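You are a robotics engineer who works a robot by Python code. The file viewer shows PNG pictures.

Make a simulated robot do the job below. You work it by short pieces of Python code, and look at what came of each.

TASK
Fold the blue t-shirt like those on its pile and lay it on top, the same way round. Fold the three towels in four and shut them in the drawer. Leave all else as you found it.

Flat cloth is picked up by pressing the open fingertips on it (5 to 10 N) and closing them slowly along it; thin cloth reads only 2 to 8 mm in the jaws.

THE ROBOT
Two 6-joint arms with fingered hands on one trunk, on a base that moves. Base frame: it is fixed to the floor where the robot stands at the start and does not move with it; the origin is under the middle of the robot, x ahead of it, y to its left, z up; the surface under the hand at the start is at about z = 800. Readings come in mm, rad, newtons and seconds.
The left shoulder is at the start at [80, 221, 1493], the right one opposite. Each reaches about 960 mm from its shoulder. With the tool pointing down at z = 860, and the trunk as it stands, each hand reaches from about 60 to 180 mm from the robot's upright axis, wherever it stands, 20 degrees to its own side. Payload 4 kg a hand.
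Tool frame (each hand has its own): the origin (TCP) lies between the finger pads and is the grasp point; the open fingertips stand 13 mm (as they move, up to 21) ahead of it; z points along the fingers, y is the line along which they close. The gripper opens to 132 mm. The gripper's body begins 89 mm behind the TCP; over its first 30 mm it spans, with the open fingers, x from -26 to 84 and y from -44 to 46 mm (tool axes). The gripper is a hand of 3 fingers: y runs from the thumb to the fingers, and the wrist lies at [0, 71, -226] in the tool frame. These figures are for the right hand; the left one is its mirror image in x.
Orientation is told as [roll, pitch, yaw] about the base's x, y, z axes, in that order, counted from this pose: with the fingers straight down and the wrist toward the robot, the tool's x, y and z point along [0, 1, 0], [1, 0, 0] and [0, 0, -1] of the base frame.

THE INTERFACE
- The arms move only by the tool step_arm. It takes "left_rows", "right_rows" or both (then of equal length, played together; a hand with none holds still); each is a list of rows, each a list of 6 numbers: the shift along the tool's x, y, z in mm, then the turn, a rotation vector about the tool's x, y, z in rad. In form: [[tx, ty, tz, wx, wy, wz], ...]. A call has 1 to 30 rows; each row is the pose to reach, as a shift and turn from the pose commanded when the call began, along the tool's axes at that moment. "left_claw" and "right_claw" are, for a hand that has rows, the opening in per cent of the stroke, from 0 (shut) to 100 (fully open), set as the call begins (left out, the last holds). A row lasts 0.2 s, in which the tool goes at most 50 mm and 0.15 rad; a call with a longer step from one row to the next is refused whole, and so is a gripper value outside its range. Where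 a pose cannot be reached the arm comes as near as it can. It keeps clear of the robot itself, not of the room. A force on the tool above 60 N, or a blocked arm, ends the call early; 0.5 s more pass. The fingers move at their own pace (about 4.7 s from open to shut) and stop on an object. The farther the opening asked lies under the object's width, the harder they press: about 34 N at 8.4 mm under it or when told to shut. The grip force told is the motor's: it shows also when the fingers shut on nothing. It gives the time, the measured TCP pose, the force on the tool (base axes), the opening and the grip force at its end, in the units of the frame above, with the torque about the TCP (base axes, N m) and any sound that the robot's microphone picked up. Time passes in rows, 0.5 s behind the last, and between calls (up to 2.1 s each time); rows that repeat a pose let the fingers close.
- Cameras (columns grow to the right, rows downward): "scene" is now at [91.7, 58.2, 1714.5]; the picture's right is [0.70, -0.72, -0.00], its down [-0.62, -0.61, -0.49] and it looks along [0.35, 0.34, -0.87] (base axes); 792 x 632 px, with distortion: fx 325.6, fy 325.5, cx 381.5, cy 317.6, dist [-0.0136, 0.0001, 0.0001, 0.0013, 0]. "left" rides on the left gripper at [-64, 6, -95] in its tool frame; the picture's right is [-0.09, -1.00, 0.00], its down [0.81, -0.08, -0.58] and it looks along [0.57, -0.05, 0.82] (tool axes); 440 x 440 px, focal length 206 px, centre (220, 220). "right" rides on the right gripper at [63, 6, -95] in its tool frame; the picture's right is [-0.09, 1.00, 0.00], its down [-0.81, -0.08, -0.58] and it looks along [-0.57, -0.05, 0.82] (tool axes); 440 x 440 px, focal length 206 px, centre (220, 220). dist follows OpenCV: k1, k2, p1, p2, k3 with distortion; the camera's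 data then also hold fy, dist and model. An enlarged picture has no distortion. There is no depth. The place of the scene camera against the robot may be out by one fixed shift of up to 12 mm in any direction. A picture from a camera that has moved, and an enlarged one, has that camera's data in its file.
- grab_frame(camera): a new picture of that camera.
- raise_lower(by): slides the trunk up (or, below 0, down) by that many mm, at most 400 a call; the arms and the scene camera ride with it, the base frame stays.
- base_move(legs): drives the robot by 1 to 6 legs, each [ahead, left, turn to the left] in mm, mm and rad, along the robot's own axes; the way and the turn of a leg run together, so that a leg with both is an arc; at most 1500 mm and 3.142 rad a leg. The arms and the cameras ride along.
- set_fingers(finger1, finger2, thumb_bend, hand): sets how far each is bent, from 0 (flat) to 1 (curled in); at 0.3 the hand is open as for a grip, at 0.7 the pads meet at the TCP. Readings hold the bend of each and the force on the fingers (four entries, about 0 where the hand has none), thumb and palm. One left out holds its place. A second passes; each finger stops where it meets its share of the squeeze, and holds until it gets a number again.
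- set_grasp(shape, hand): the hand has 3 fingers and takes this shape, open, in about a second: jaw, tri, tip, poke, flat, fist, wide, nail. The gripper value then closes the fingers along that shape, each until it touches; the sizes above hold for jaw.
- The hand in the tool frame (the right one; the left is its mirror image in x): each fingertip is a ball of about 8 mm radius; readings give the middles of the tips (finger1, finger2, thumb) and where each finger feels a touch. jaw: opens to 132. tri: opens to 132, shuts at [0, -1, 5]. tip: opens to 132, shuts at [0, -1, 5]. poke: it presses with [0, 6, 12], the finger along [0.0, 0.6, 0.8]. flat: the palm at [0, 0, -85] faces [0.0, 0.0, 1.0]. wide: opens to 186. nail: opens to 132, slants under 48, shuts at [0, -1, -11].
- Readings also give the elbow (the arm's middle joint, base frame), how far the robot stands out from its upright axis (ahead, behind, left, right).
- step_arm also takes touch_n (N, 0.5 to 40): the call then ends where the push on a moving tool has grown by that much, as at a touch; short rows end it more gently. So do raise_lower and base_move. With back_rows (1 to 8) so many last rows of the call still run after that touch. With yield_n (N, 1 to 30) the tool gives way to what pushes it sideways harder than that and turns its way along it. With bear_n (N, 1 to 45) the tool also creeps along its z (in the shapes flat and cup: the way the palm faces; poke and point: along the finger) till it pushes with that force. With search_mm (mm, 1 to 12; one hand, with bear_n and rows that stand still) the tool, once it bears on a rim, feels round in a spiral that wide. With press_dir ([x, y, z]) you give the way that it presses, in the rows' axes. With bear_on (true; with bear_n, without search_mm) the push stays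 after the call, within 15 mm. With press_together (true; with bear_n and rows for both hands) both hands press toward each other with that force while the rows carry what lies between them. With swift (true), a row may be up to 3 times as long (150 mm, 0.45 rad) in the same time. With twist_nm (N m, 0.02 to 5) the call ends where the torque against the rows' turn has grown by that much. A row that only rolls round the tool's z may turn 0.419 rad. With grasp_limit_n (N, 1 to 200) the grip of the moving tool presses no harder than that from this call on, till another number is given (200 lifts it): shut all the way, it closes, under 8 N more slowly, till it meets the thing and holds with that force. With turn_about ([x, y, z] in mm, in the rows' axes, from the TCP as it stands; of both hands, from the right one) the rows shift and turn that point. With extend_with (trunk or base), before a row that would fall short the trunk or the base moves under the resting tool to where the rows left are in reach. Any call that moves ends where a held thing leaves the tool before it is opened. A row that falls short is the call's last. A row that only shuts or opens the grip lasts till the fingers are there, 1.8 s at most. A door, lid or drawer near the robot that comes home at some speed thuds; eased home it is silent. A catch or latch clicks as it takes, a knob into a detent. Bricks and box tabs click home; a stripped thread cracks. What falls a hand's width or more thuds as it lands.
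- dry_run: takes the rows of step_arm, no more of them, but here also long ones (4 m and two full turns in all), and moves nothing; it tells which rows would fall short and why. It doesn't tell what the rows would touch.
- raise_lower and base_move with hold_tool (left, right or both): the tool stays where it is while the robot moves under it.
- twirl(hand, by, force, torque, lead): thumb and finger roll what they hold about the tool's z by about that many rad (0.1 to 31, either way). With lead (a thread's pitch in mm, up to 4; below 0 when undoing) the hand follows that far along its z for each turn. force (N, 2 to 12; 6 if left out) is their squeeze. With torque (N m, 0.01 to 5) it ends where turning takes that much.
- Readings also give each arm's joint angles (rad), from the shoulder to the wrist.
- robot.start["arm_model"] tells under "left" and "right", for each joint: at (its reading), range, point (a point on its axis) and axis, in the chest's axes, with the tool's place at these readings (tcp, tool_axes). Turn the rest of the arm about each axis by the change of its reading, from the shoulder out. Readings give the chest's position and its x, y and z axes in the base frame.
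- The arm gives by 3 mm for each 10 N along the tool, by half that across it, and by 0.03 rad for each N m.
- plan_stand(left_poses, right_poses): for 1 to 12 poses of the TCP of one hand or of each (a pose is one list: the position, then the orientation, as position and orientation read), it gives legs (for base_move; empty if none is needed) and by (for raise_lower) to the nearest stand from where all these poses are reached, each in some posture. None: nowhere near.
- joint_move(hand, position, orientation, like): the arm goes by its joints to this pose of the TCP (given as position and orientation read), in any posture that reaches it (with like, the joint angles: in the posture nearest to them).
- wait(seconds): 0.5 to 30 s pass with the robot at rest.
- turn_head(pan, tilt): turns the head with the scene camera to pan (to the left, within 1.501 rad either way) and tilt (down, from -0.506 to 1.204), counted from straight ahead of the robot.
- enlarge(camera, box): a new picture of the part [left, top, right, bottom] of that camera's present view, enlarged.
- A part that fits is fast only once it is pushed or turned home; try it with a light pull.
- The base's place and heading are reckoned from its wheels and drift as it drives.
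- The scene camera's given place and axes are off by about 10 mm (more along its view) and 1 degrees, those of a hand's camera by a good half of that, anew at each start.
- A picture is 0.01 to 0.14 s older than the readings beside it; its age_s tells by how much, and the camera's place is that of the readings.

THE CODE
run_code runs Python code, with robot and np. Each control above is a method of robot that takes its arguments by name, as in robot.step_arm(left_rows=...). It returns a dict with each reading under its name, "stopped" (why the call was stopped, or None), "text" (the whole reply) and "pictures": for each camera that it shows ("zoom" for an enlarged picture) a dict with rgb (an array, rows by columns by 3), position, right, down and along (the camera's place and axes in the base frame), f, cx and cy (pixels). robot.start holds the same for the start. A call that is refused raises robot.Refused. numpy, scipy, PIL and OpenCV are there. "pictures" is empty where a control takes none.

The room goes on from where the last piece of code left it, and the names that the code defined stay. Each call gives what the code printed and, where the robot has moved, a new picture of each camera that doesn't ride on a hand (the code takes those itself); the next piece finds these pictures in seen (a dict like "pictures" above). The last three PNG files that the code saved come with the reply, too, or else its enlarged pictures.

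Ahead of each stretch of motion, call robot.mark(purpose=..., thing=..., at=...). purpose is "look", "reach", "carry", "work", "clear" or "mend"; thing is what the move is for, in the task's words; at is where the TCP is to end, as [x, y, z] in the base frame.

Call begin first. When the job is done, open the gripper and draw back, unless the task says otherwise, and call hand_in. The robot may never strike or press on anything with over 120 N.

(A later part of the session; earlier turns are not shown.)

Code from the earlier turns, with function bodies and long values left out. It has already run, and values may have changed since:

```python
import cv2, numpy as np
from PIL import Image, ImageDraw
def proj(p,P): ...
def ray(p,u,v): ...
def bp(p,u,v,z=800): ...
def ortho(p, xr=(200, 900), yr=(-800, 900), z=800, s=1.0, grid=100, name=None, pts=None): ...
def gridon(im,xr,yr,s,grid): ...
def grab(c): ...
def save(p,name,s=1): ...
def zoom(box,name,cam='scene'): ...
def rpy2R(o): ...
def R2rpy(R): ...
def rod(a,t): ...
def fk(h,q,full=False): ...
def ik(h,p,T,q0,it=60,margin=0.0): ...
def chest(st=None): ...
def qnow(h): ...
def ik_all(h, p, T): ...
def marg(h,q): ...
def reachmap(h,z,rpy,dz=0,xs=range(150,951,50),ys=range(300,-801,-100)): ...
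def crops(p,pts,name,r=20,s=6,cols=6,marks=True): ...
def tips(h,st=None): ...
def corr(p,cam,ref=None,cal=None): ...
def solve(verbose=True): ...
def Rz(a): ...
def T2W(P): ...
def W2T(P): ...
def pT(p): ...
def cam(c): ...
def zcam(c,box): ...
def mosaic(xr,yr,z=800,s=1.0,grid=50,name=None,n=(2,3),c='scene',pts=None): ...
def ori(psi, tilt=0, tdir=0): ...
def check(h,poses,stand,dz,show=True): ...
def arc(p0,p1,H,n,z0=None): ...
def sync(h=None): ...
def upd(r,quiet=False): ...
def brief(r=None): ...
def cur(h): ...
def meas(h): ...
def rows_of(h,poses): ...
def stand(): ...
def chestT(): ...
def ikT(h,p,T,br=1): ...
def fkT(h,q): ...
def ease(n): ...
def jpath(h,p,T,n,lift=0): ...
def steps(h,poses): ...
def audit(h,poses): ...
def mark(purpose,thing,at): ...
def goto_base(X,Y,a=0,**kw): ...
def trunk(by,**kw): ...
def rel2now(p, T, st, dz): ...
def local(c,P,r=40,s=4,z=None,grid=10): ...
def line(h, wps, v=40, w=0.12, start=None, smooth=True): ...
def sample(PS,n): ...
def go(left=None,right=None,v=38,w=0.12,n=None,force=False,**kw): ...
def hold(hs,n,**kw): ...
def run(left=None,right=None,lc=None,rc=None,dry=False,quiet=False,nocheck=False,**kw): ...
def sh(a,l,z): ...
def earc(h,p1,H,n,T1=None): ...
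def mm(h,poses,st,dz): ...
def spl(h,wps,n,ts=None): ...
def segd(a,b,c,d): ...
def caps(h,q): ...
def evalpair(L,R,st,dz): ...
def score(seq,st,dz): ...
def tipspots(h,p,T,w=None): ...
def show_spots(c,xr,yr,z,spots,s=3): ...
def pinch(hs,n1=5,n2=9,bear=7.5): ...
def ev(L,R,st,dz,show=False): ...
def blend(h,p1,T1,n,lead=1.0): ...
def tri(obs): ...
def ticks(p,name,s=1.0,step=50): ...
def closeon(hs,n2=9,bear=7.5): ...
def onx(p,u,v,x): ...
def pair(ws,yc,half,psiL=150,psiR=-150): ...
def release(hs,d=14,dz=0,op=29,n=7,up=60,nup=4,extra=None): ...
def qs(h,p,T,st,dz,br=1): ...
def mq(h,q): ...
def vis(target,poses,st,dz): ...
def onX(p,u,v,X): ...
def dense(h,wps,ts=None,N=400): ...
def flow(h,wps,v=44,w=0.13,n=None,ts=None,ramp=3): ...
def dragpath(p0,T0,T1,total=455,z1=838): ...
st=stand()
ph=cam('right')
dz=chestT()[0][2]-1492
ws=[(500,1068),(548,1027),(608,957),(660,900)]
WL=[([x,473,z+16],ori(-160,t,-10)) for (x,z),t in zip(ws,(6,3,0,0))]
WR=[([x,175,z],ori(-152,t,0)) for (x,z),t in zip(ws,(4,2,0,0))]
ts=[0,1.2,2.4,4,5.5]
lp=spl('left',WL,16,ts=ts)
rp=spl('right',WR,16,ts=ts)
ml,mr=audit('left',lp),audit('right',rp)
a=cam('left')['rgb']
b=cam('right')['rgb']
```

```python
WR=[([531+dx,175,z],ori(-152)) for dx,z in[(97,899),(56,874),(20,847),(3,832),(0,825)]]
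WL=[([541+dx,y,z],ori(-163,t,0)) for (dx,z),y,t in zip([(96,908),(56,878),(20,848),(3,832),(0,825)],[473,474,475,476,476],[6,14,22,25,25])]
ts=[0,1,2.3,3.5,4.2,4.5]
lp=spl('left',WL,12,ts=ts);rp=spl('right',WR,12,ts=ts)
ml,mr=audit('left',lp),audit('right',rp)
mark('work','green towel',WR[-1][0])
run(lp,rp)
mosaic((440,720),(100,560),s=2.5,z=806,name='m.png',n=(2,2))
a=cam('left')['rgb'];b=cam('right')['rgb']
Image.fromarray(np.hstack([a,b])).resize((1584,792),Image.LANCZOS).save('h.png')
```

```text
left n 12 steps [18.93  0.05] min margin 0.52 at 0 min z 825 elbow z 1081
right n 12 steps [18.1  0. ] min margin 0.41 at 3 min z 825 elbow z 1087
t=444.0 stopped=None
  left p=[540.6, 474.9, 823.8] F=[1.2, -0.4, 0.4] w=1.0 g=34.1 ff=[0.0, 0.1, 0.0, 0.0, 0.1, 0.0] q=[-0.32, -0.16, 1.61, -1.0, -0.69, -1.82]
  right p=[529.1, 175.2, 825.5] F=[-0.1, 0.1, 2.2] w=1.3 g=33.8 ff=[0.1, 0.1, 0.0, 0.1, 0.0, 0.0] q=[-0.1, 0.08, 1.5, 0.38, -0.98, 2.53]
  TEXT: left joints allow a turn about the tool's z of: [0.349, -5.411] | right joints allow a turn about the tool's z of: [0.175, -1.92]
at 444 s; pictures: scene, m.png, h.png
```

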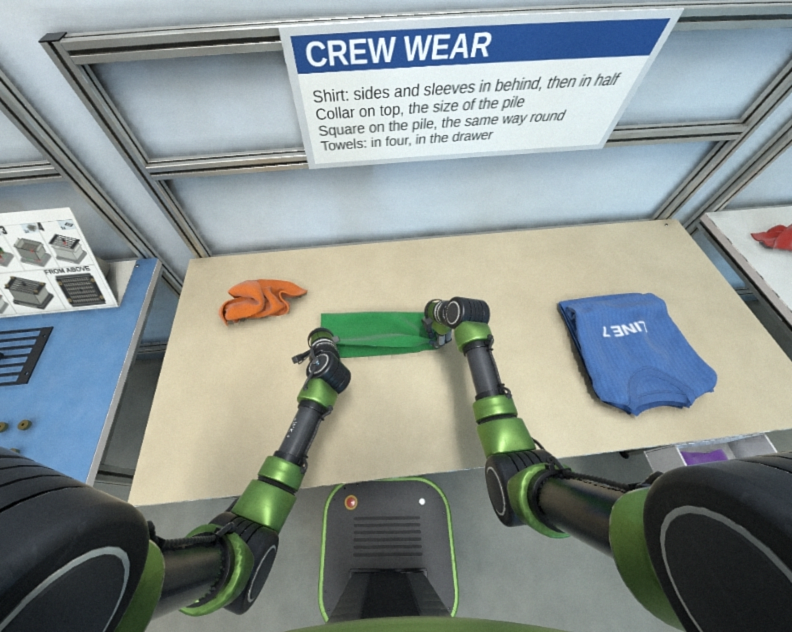

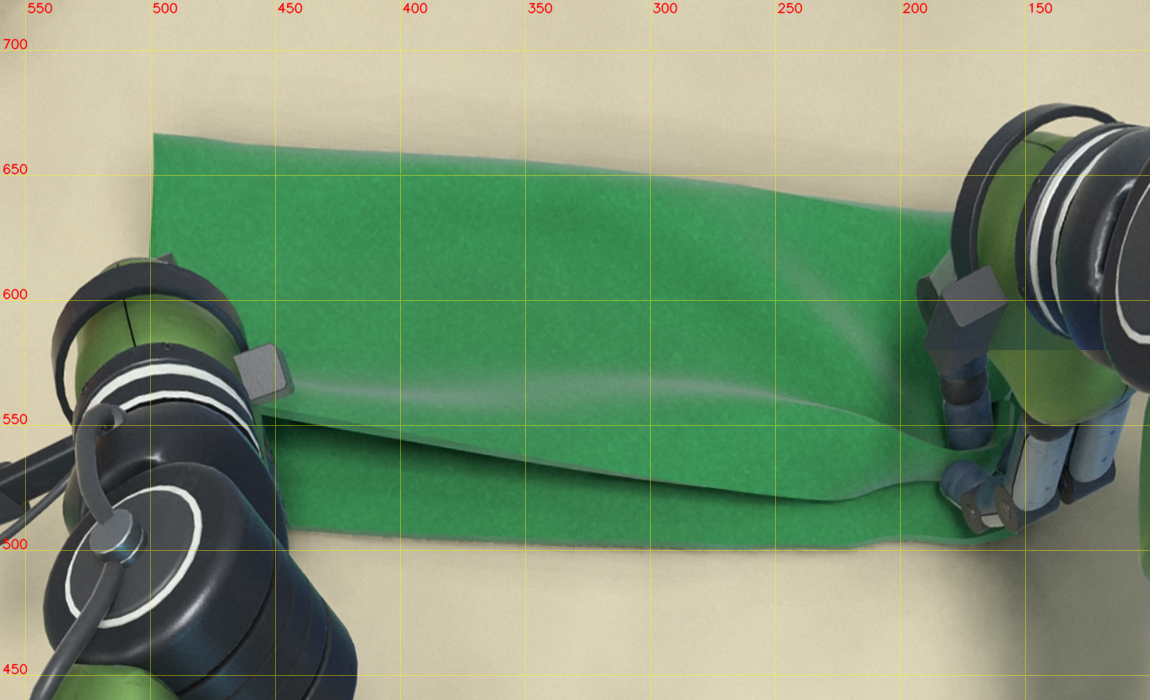

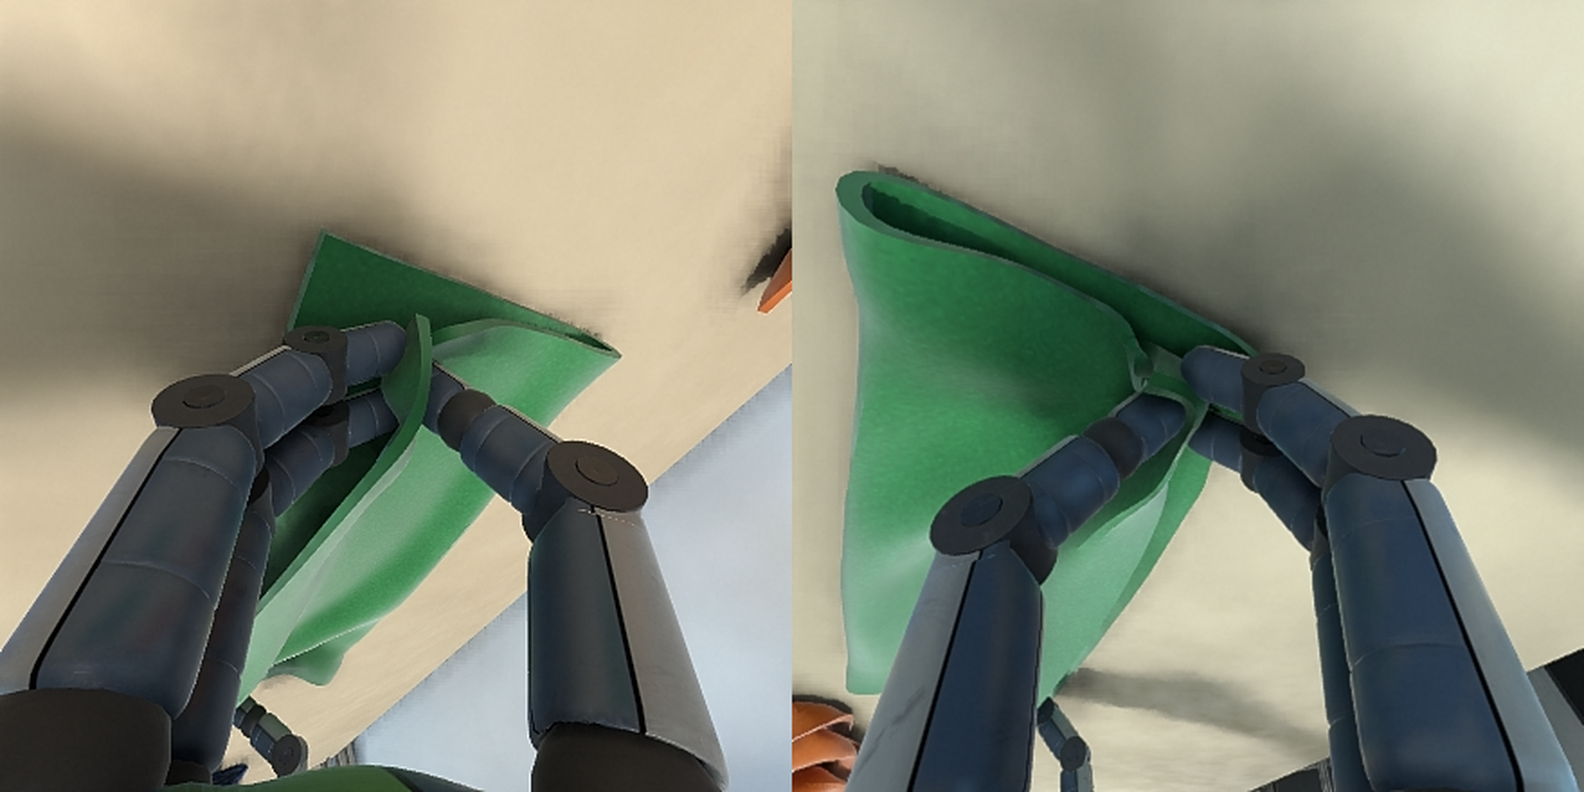

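```python
WR=[(p,ori(-152)) for p in([562,177,868],[618,178,897],[598,177,870],[563,176,840],[553,175,826])]
WL=[(p,ori(-163,25,0)) for p in([553,476,850],[580,475,874],[562,475,852],[543,476,832],[538,476,824])]
ts=[0,1.2,2.6,3.7,4.8,5.4]
lp=spl('left',WL,13,ts=ts);rp=spl('right',WR,13,ts=ts)
mark('work','green towel',WR[-1][0])
run(lp,rp)
mosaic((440,720),(100,560),s=2.5,z=806,name='m.png',n=(2,2))
a=cam('left')['rgb'];b=cam('right')['rgb']
Image.fromarray(np.hstack([a,b])).resize((1584,792),Image.LANCZOS).save('h.png')
```

```text
t=447.2 stopped=None
  left p=[537.7, 474.4, 822.7] F=[1.6, -0.1, 0.0] w=1.0 g=33.7 ff=[0.1, 0.1, 0.0, 0.0, 0.1, 0.1] q=[-0.33, -0.17, 1.61, -1.01, -0.69, -1.79]
  right p=[550.6, 175.4, 826.2] F=[0.0, 0.3, 2.3] w=1.3 g=34.1 ff=[0.1, 0.0, 0.1, 0.1, 0.1, 0.1] q=[-0.1, 0.14, 1.43, 0.38, -0.96, 2.52]
  TEXT: left joints allow a turn about the tool's z of: [0.349, -5.411] | right joints allow a turn about the tool's z of: [0.349, -2.269]
at 447 s; pictures: scene, m.png, h.png
```

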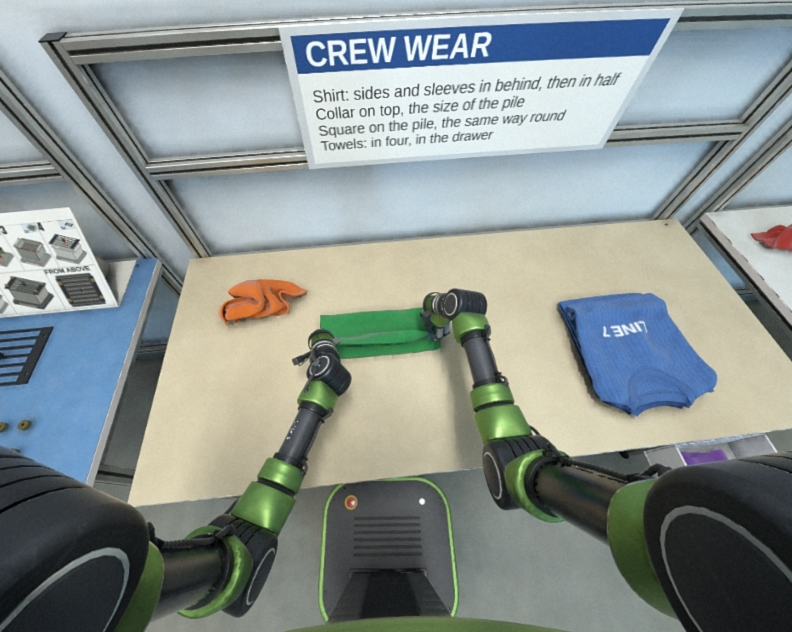

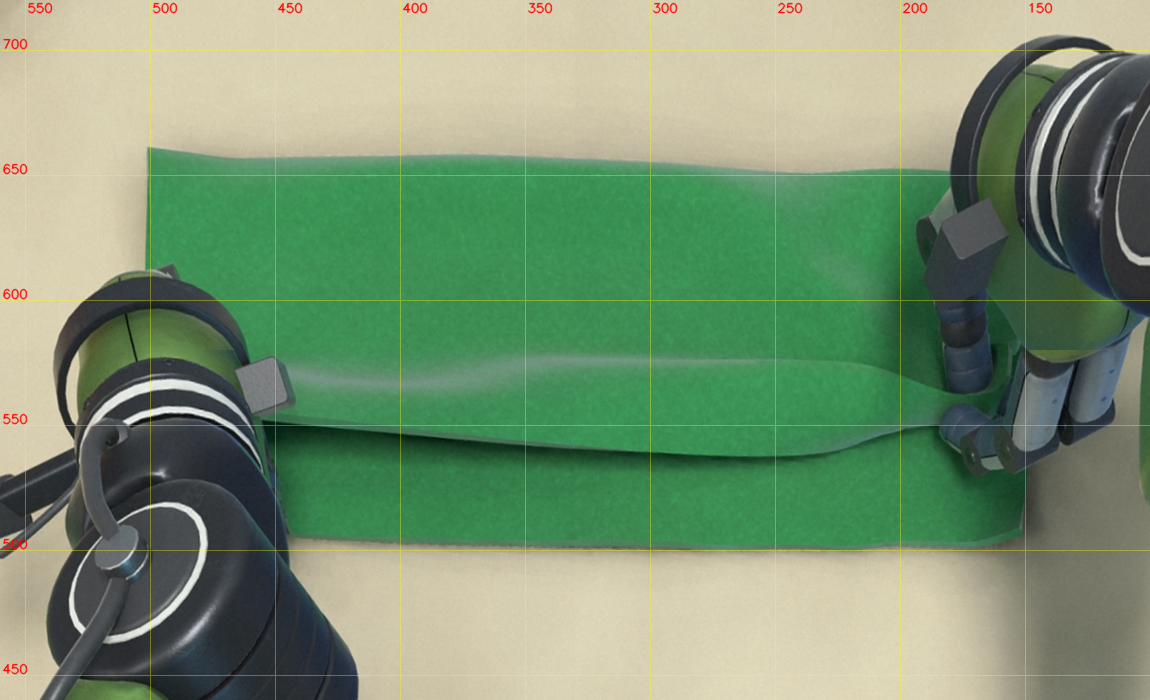

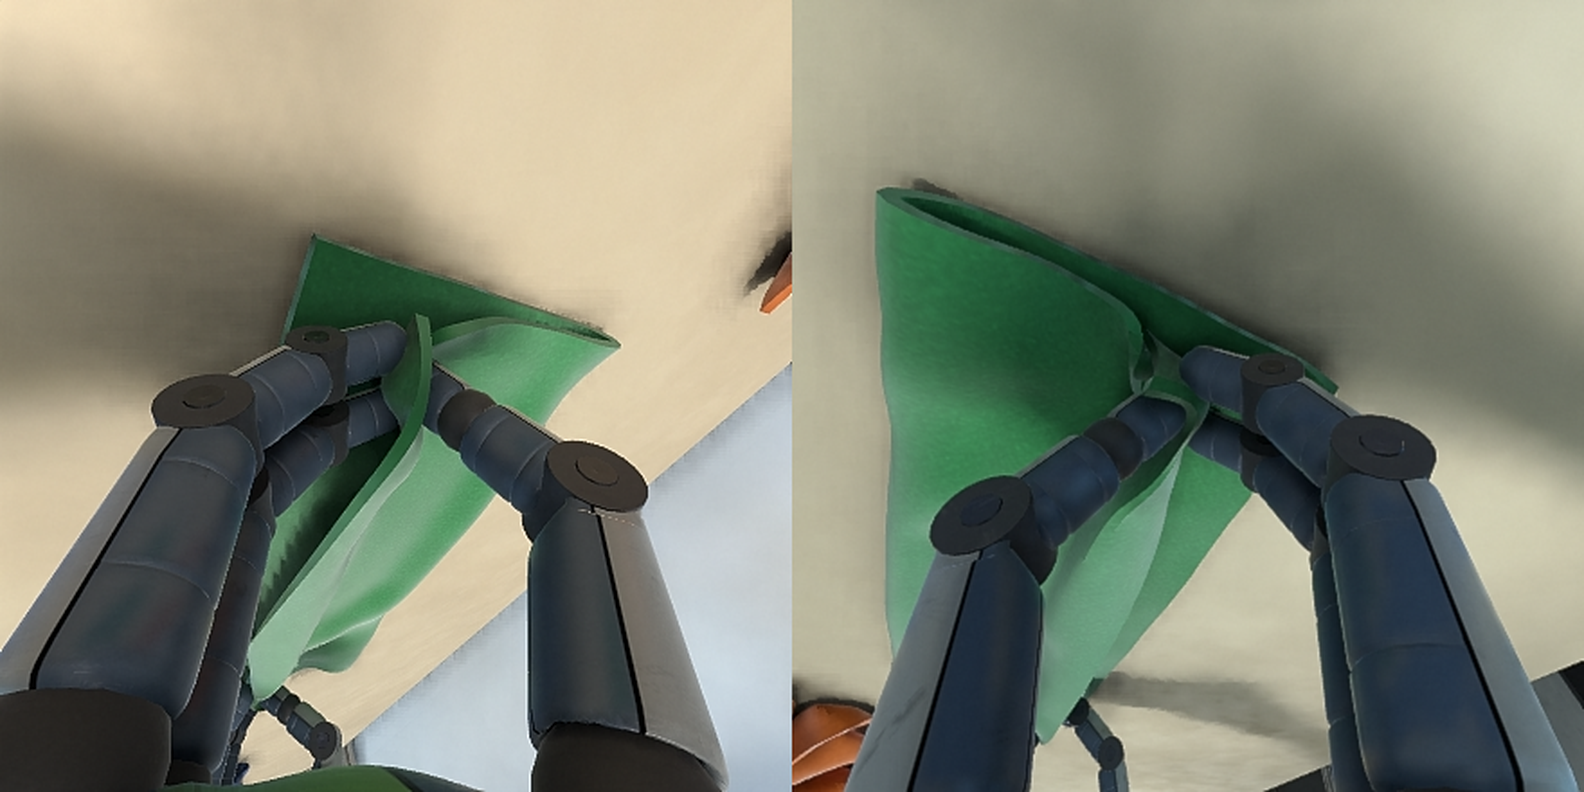

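```python
def release2(D,op=29,n=7,up=60,nup=4,thing='towel'):
    P={}
    for h,d in D.items():
        p,T=cur(h);d=np.array(d,float)
        P[h]=[(p+d*min(1,(i+1.5)/n),T) for i in range(n)]
        P[h]+=[(p+d+[0,0,up*t],T) for t in ease(nup)]
    mark('clear',thing,P[h][-1][0])
    return run(P.get('left'),P.get('right'),lc=op if 'left' in D else None,rc=op if 'right' in D else None)
release2({'left':[-18,0,2],'right':[-21,-3,-1]},thing='green towel')
mosaic((440,720),(100,560),s=2.5,z=806,name='m.png',n=(2,2))
a=cam('left')['rgb'];b=cam('right')['rgb']
Image.fromarray(np.hstack([a,b])).resize((1584,792),Image.LANCZOS).save('h.png')
```

```text
t=450.0 stopped=None
  left p=[519.9, 475.2, 884.9] F=[1.2, 0.1, -0.4] w=39.7 g=0.1 ff=[0.0, 0.0, 0.0, 0.0, 0.1, 0.0] q=[-0.35, -0.24, 1.86, -0.87, -0.81, -1.98]
  right p=[528.9, 172.1, 884.8] F=[0.2, 0.2, 0.2] w=40.6 g=0.1 ff=[0.0, 0.1, 0.0, 0.0, 0.0, 0.0] q=[-0.09, 0.08, 1.68, 0.35, -1.14, 2.59]
  TEXT: left joints allow a turn about the tool's z of: [0.524, -2.094] | right joints allow a turn about the tool's z of: [0.175, -1.571]
at 450 s; pictures: scene, m.png, h.png
```

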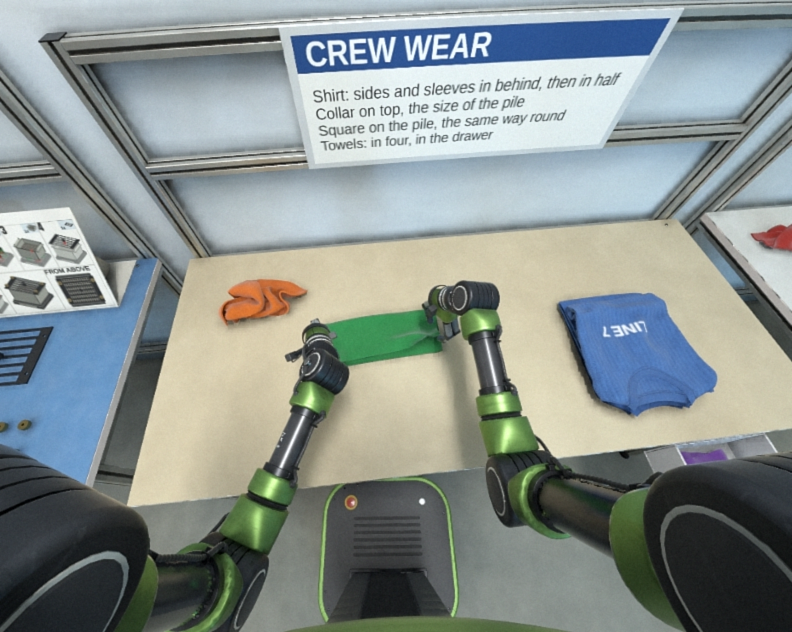

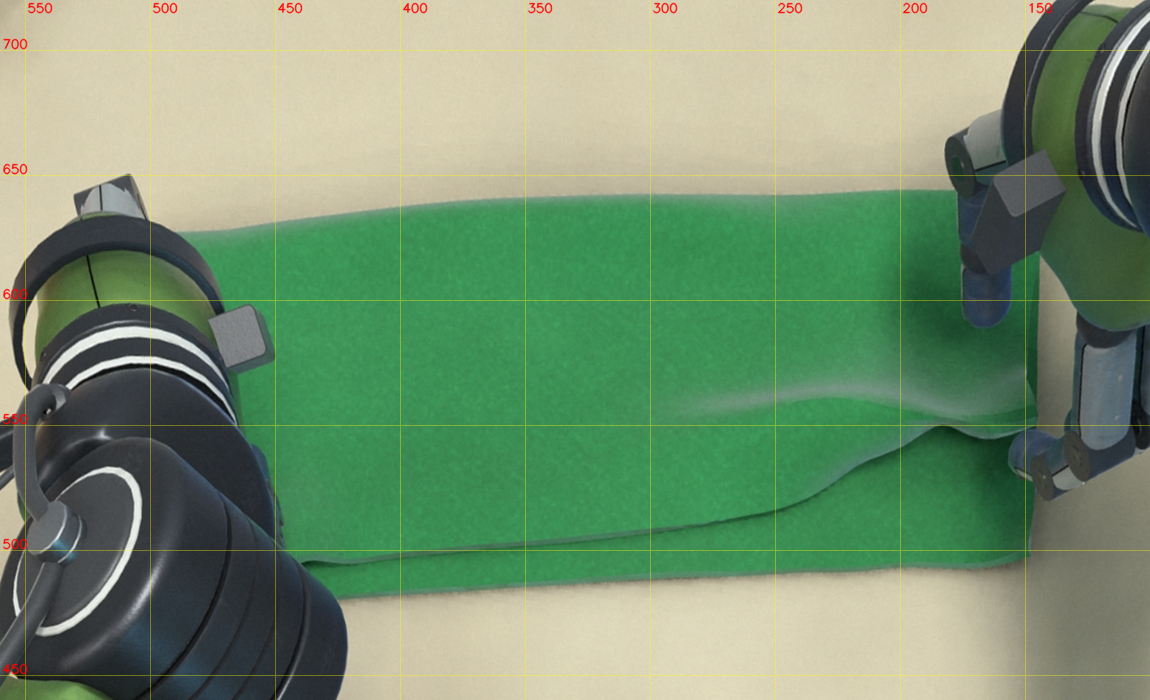

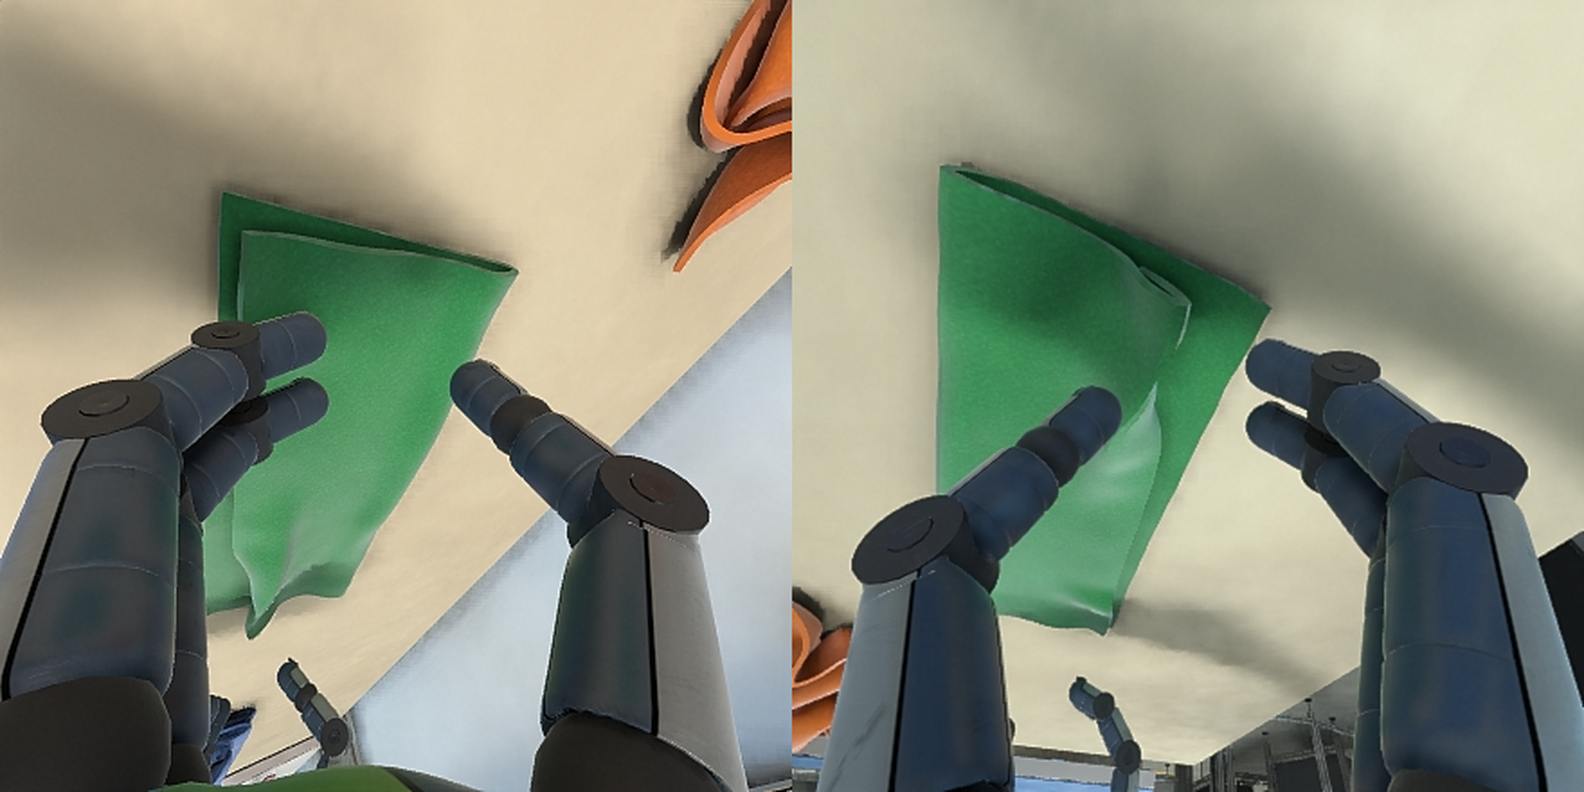

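```python
pr=zcam('right',[160,120,280,240]);ticks(pr,'r.png',2)
pl=zcam('left',[100,280,200,380]);ticks(pl,'l.png',2)
ps=cam('scene');c=proj(ps,np.array([[545,200,810.]]))[0];ps=zcam('scene',[int(c[0]-32),int(c[1]-26),int(c[0]+32),int(c[1]+26)]);ticks(ps,'z.png',1.3)
```

```text
at 450 s; pictures: r.png, l.png, z.png
```

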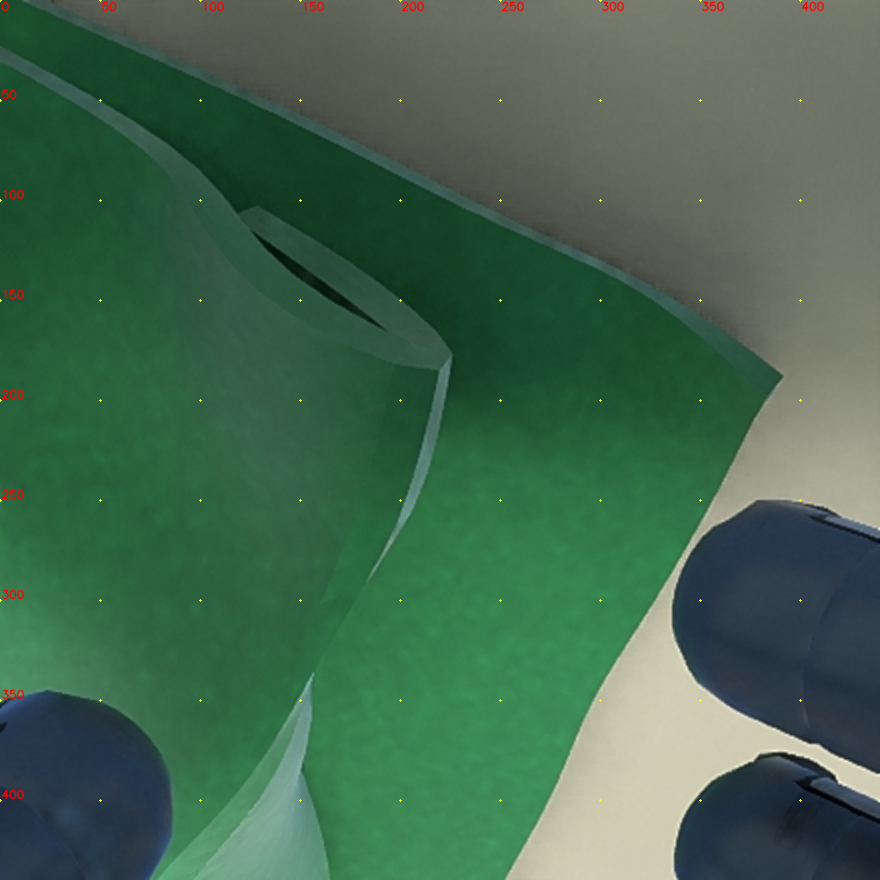

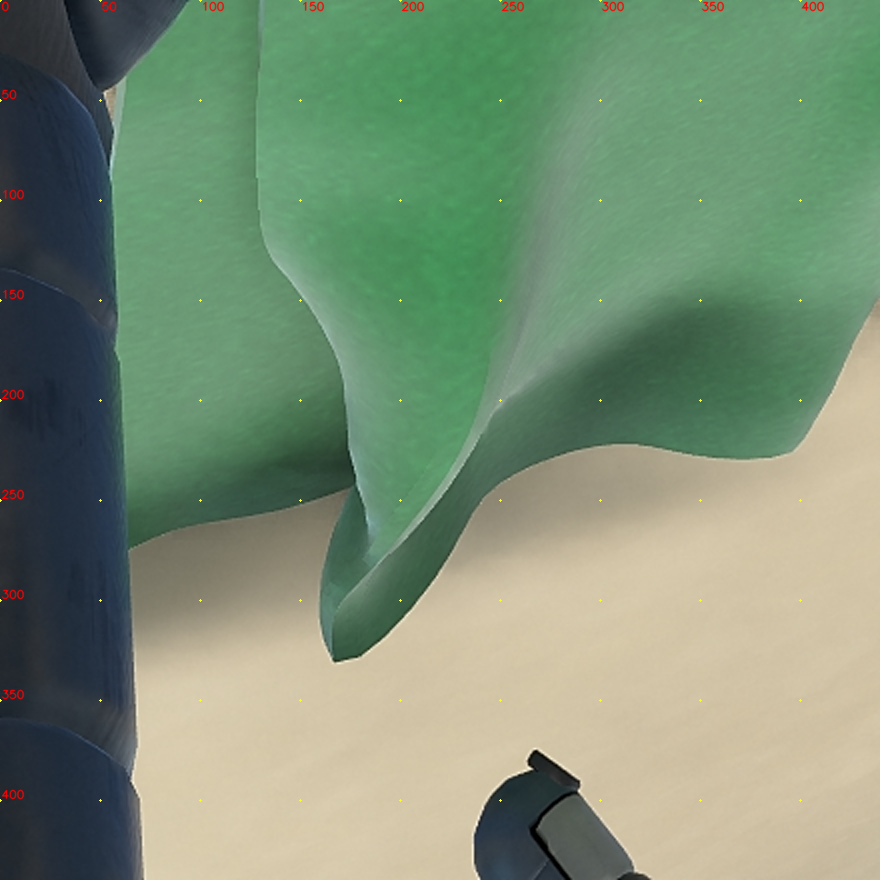

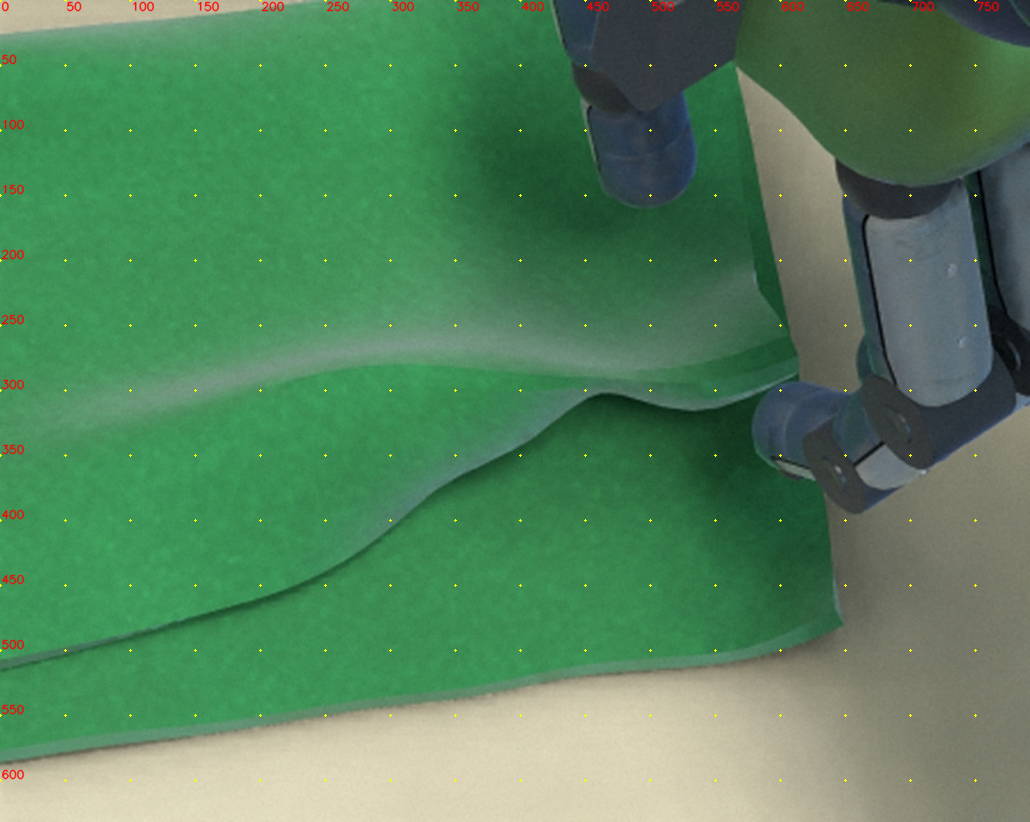

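```python
ps=cam('scene');c=proj(ps,np.array([[745,690,820.]]))[0]
po=zcam('scene',[int(c[0]-50),int(c[1]-40),int(c[0]+50),int(c[1]+40)]);ticks(po,'z.png',1.8)
pl=zcam('left',[300,0,440,160]);ticks(pl,'l.png',2)
```

```text
at 450 s; pictures: z.png, l.png
```

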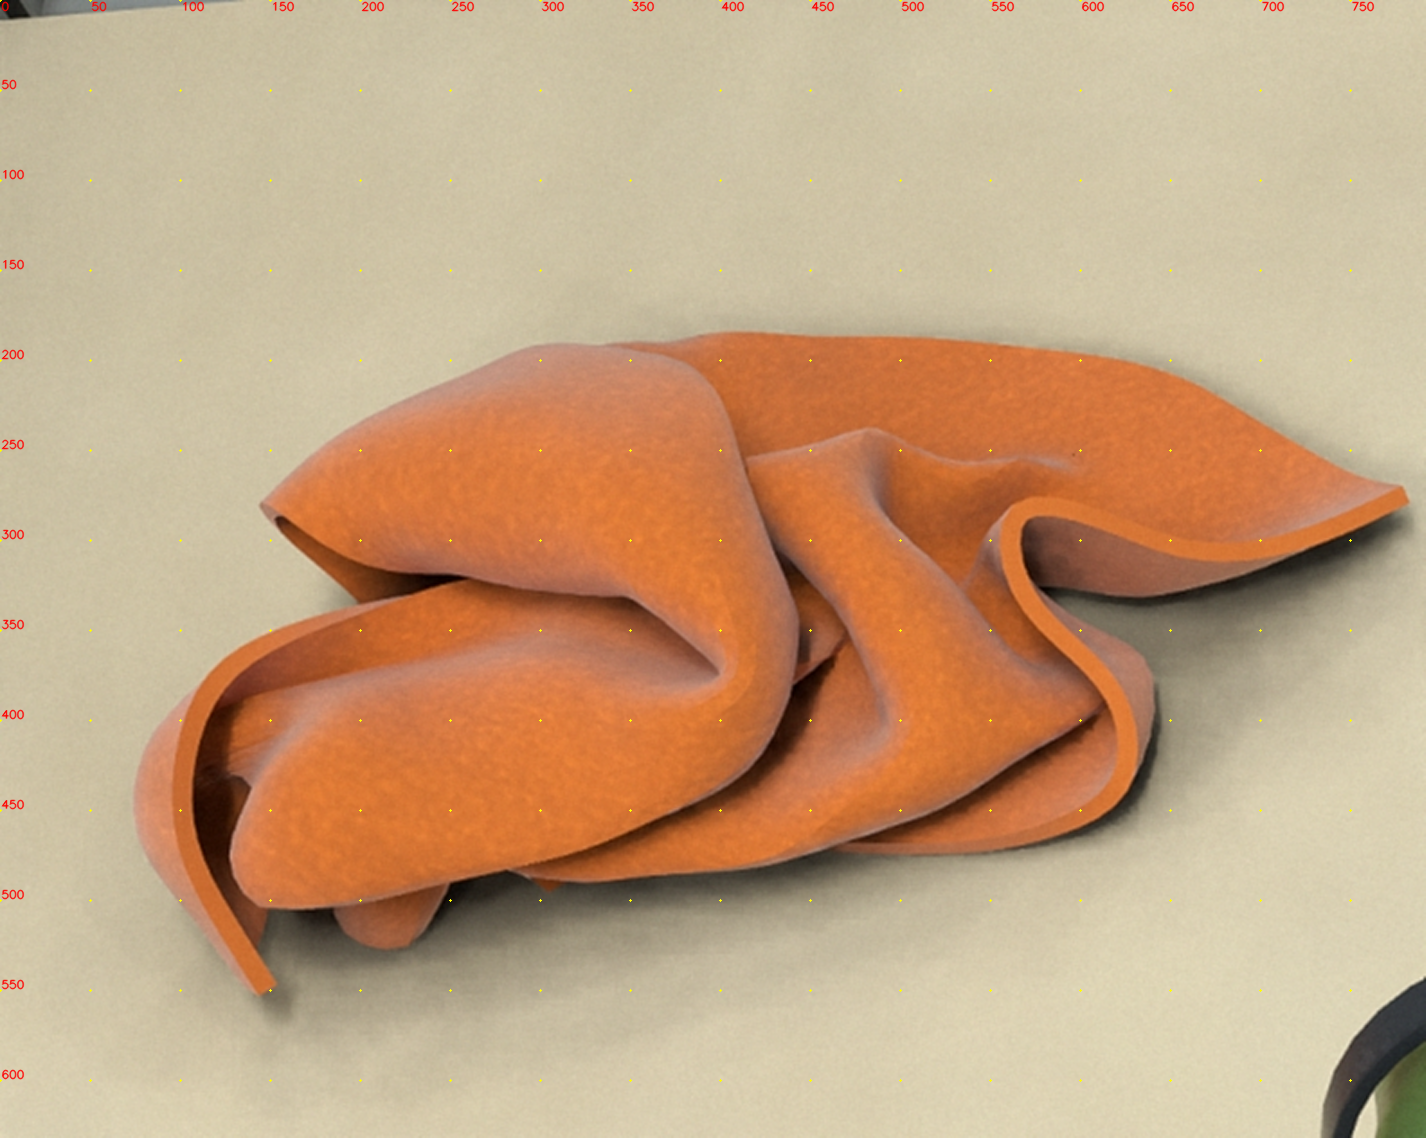

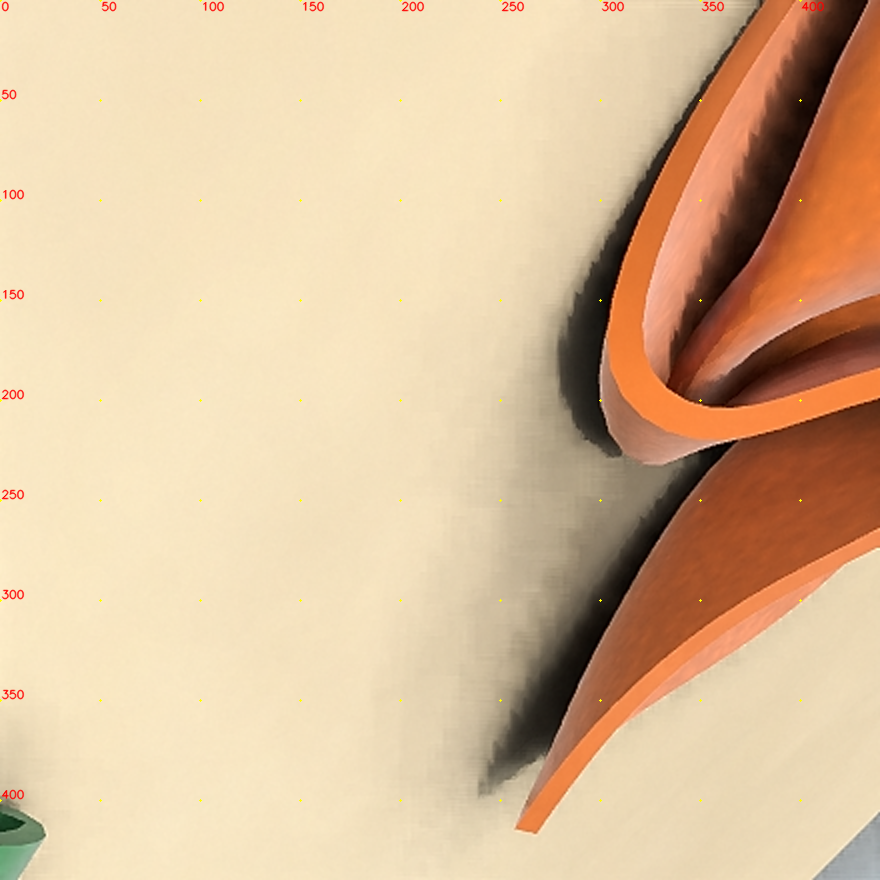

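```python
PLp=([515,655,1075],ori(110,38,10))
print(ikT('left',*PLp))
lp=jpath('left',*PLp,40,lift=10);ml=audit('left',lp)
print([np.round(x[0]).tolist() for x in lp[::4]])
GG=([567,327,865],ori(-87))
rp=flow('right',[([550,250,895],ori(-118)),GG],n=40,ramp=12);mr=audit('right',rp)
print(min(ev(a,b,st,dz)[1] for a,b in zip(lp,rp)))
```

```text
[ 0.53 -0.15  2.33  0.85 -1.56  1.52]
left n 40 steps [17.02  0.15] min margin 0.24 at 39 min z 888 elbow z 1081
[[522.0, 475.0, 888.0], [532.0, 464.0, 905.0], [552.0, 461.0, 938.0], [579.0, 476.0, 985.0], [601.0, 516.0, 1033.0], [610.0, 571.0, 1066.0], [602.0, 622.0, 1079.0], [581.0, 654.0, 1078.0], [556.0, 665.0, 1074.0], [531.0, 662.0, 1073.0]]
right n 40 steps [6.29 0.04] min margin 0.41 at 0 min z 865 elbow z 1087
193
at 450 s; pictures: none, as the robot has not moved
```

```python
lp=jpath('left',*PLp,42,lift=10);print(steps('left',lp))
rp=flow('right',[([550,250,895],ori(-118)),GG],n=14,ramp=4)
rp=[cur('right')]*28+rp
mark('clear','green towel',PLp[0])
run(lp[:21],None,quiet=True)
mark('reach','green towel',GG[0])
run(lp[21:],rp[21:],rc=36)
mosaic((440,720),(100,560),s=2.5,z=806,name='m.png',n=(2,2))
a=show_spots('right',(440,680),(120,540),808,tipspots('right',[567,327,820],ori(-87)),s=2.5);Image.fromarray(a).save('h.png')
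```

```text
(np.float64(16.21000563674689), np.float64(0.14675744734847415))
t=460.1 stopped=None
  left p=[515.5, 655.7, 1073.1] F=[1.7, 0.6, -0.7] w=39.7 g=0.0 ff=[0.1, 0.1, 0.0, 0.0, 0.0, 0.0] q=[0.53, -0.16, 2.34, 0.86, -1.56, 1.52]
  right p=[564.7, 327.7, 863.9] F=[0.2, 0.0, 0.3] w=47.7 g=0.0 ff=[0.0, 0.1, 0.0, 0.0, 0.1, 0.0] q=[-0.32, 0.4, 1.18, 0.69, -1.47, 1.7]
  TEXT: left joints allow a turn about the tool's z of: [0.524, -1.222] | right joints allow a turn about the tool's z of: [1.047, -4.887]
at 460 s; pictures: scene, m.png, h.png
```

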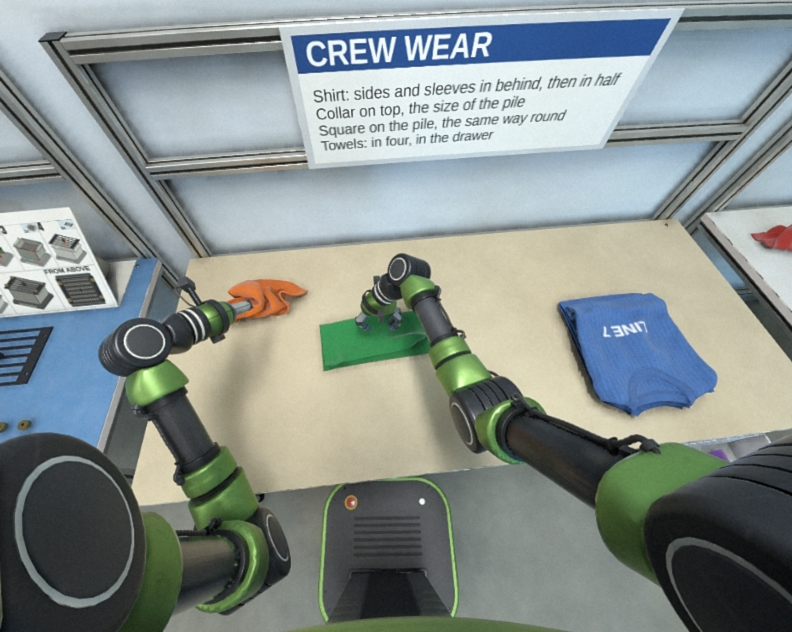

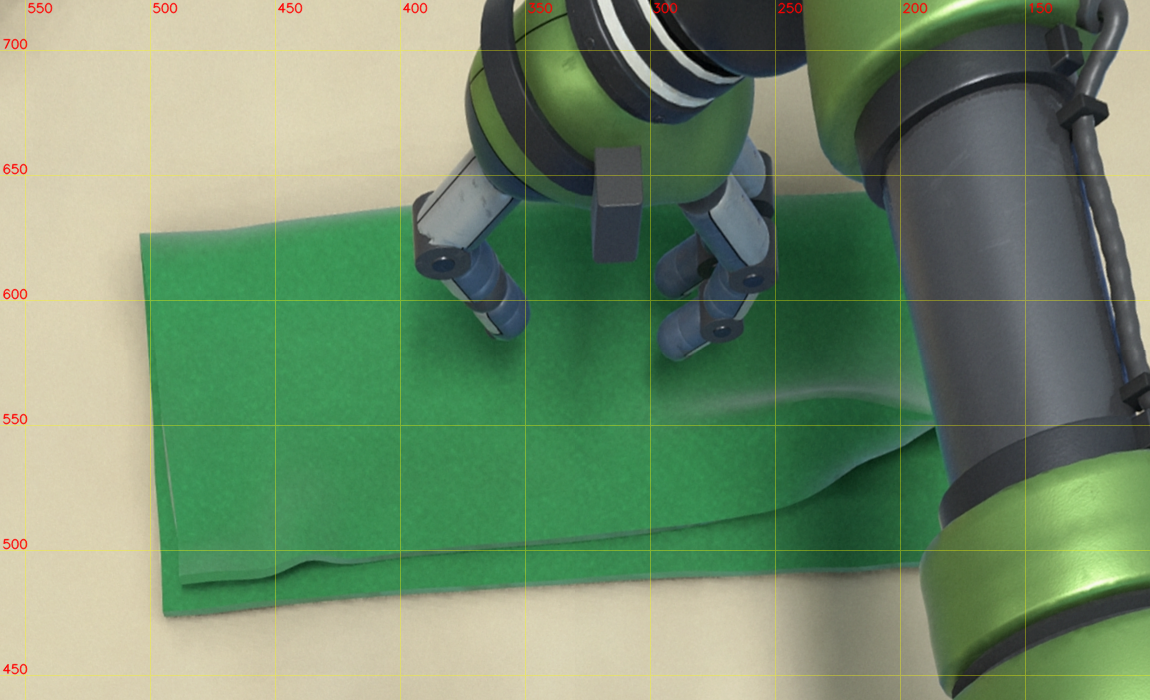

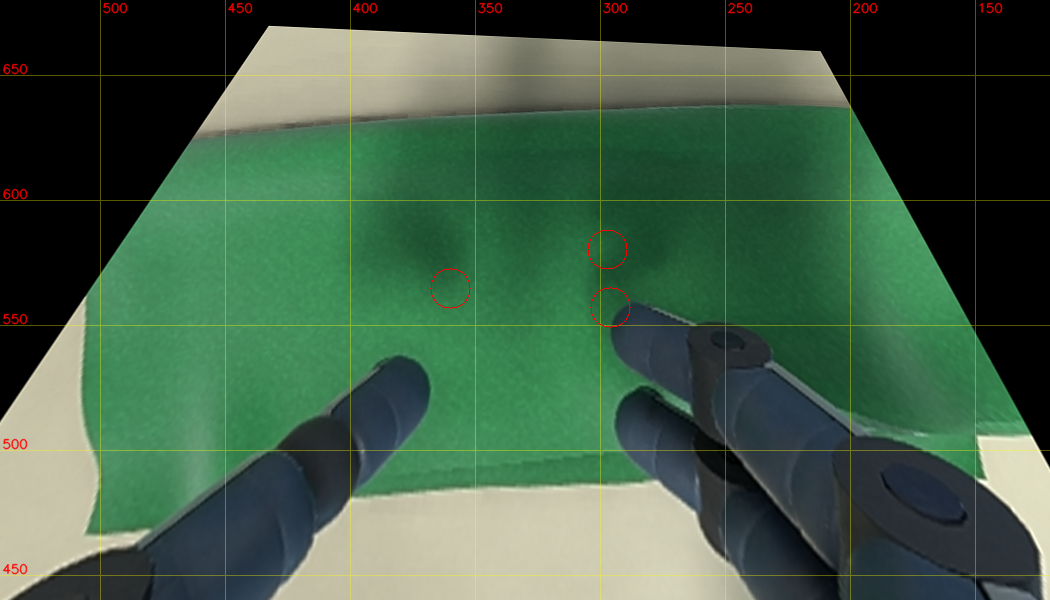

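```python
d=np.array([563,326.,0])-meas('right')[0];d[2]=0
p=cur('right')[0]+d;p[2]=826
mark('reach','green towel',p-[0,0,6])
go(None,[(p,ori(-86.5))],n=3,quiet=True)
pinch(['right'],n2=11)
ph=cam('right');save(ph,'h.png',1.6)
mosaic((440,720),(100,560),s=2.2,z=806,name='m.png',n=(2,2));
```

```text
right n 3 steps [15.63  0.  ] min margin 0.57 at 0 min z 826 elbow z 1131
  down [([563.3, 325.3, 820.1], [-0.1, -0.8, 6.9])]
t=466.6 stopped=None
  left p=[515.4, 655.8, 1073.2] F=[1.8, 0.5, -0.8] w=39.7 g=0.0 ff=[0.1, 0.0, 0.0, 0.0, 0.0, 0.0] q=[0.53, -0.16, 2.34, 0.86, -1.56, 1.52]
  right p=[563.8, 324.9, 820.0] F=[1.1, -0.1, 7.0] w=8.0 g=34.0 ff=[0.0, 0.0, 0.0, 0.0, 0.1, 0.1] q=[-0.31, 0.42, 1.01, 0.7, -1.36, 1.6]
  TEXT: right joints allow a turn about the tool's z of: [1.047, -1.047]
  tips [[11.6, 13.1, 3.3], [-11.8, 14.0, 5.8], [0.0, -6.9, 2.6]]
at 467 s; pictures: scene, h.png, m.png
```

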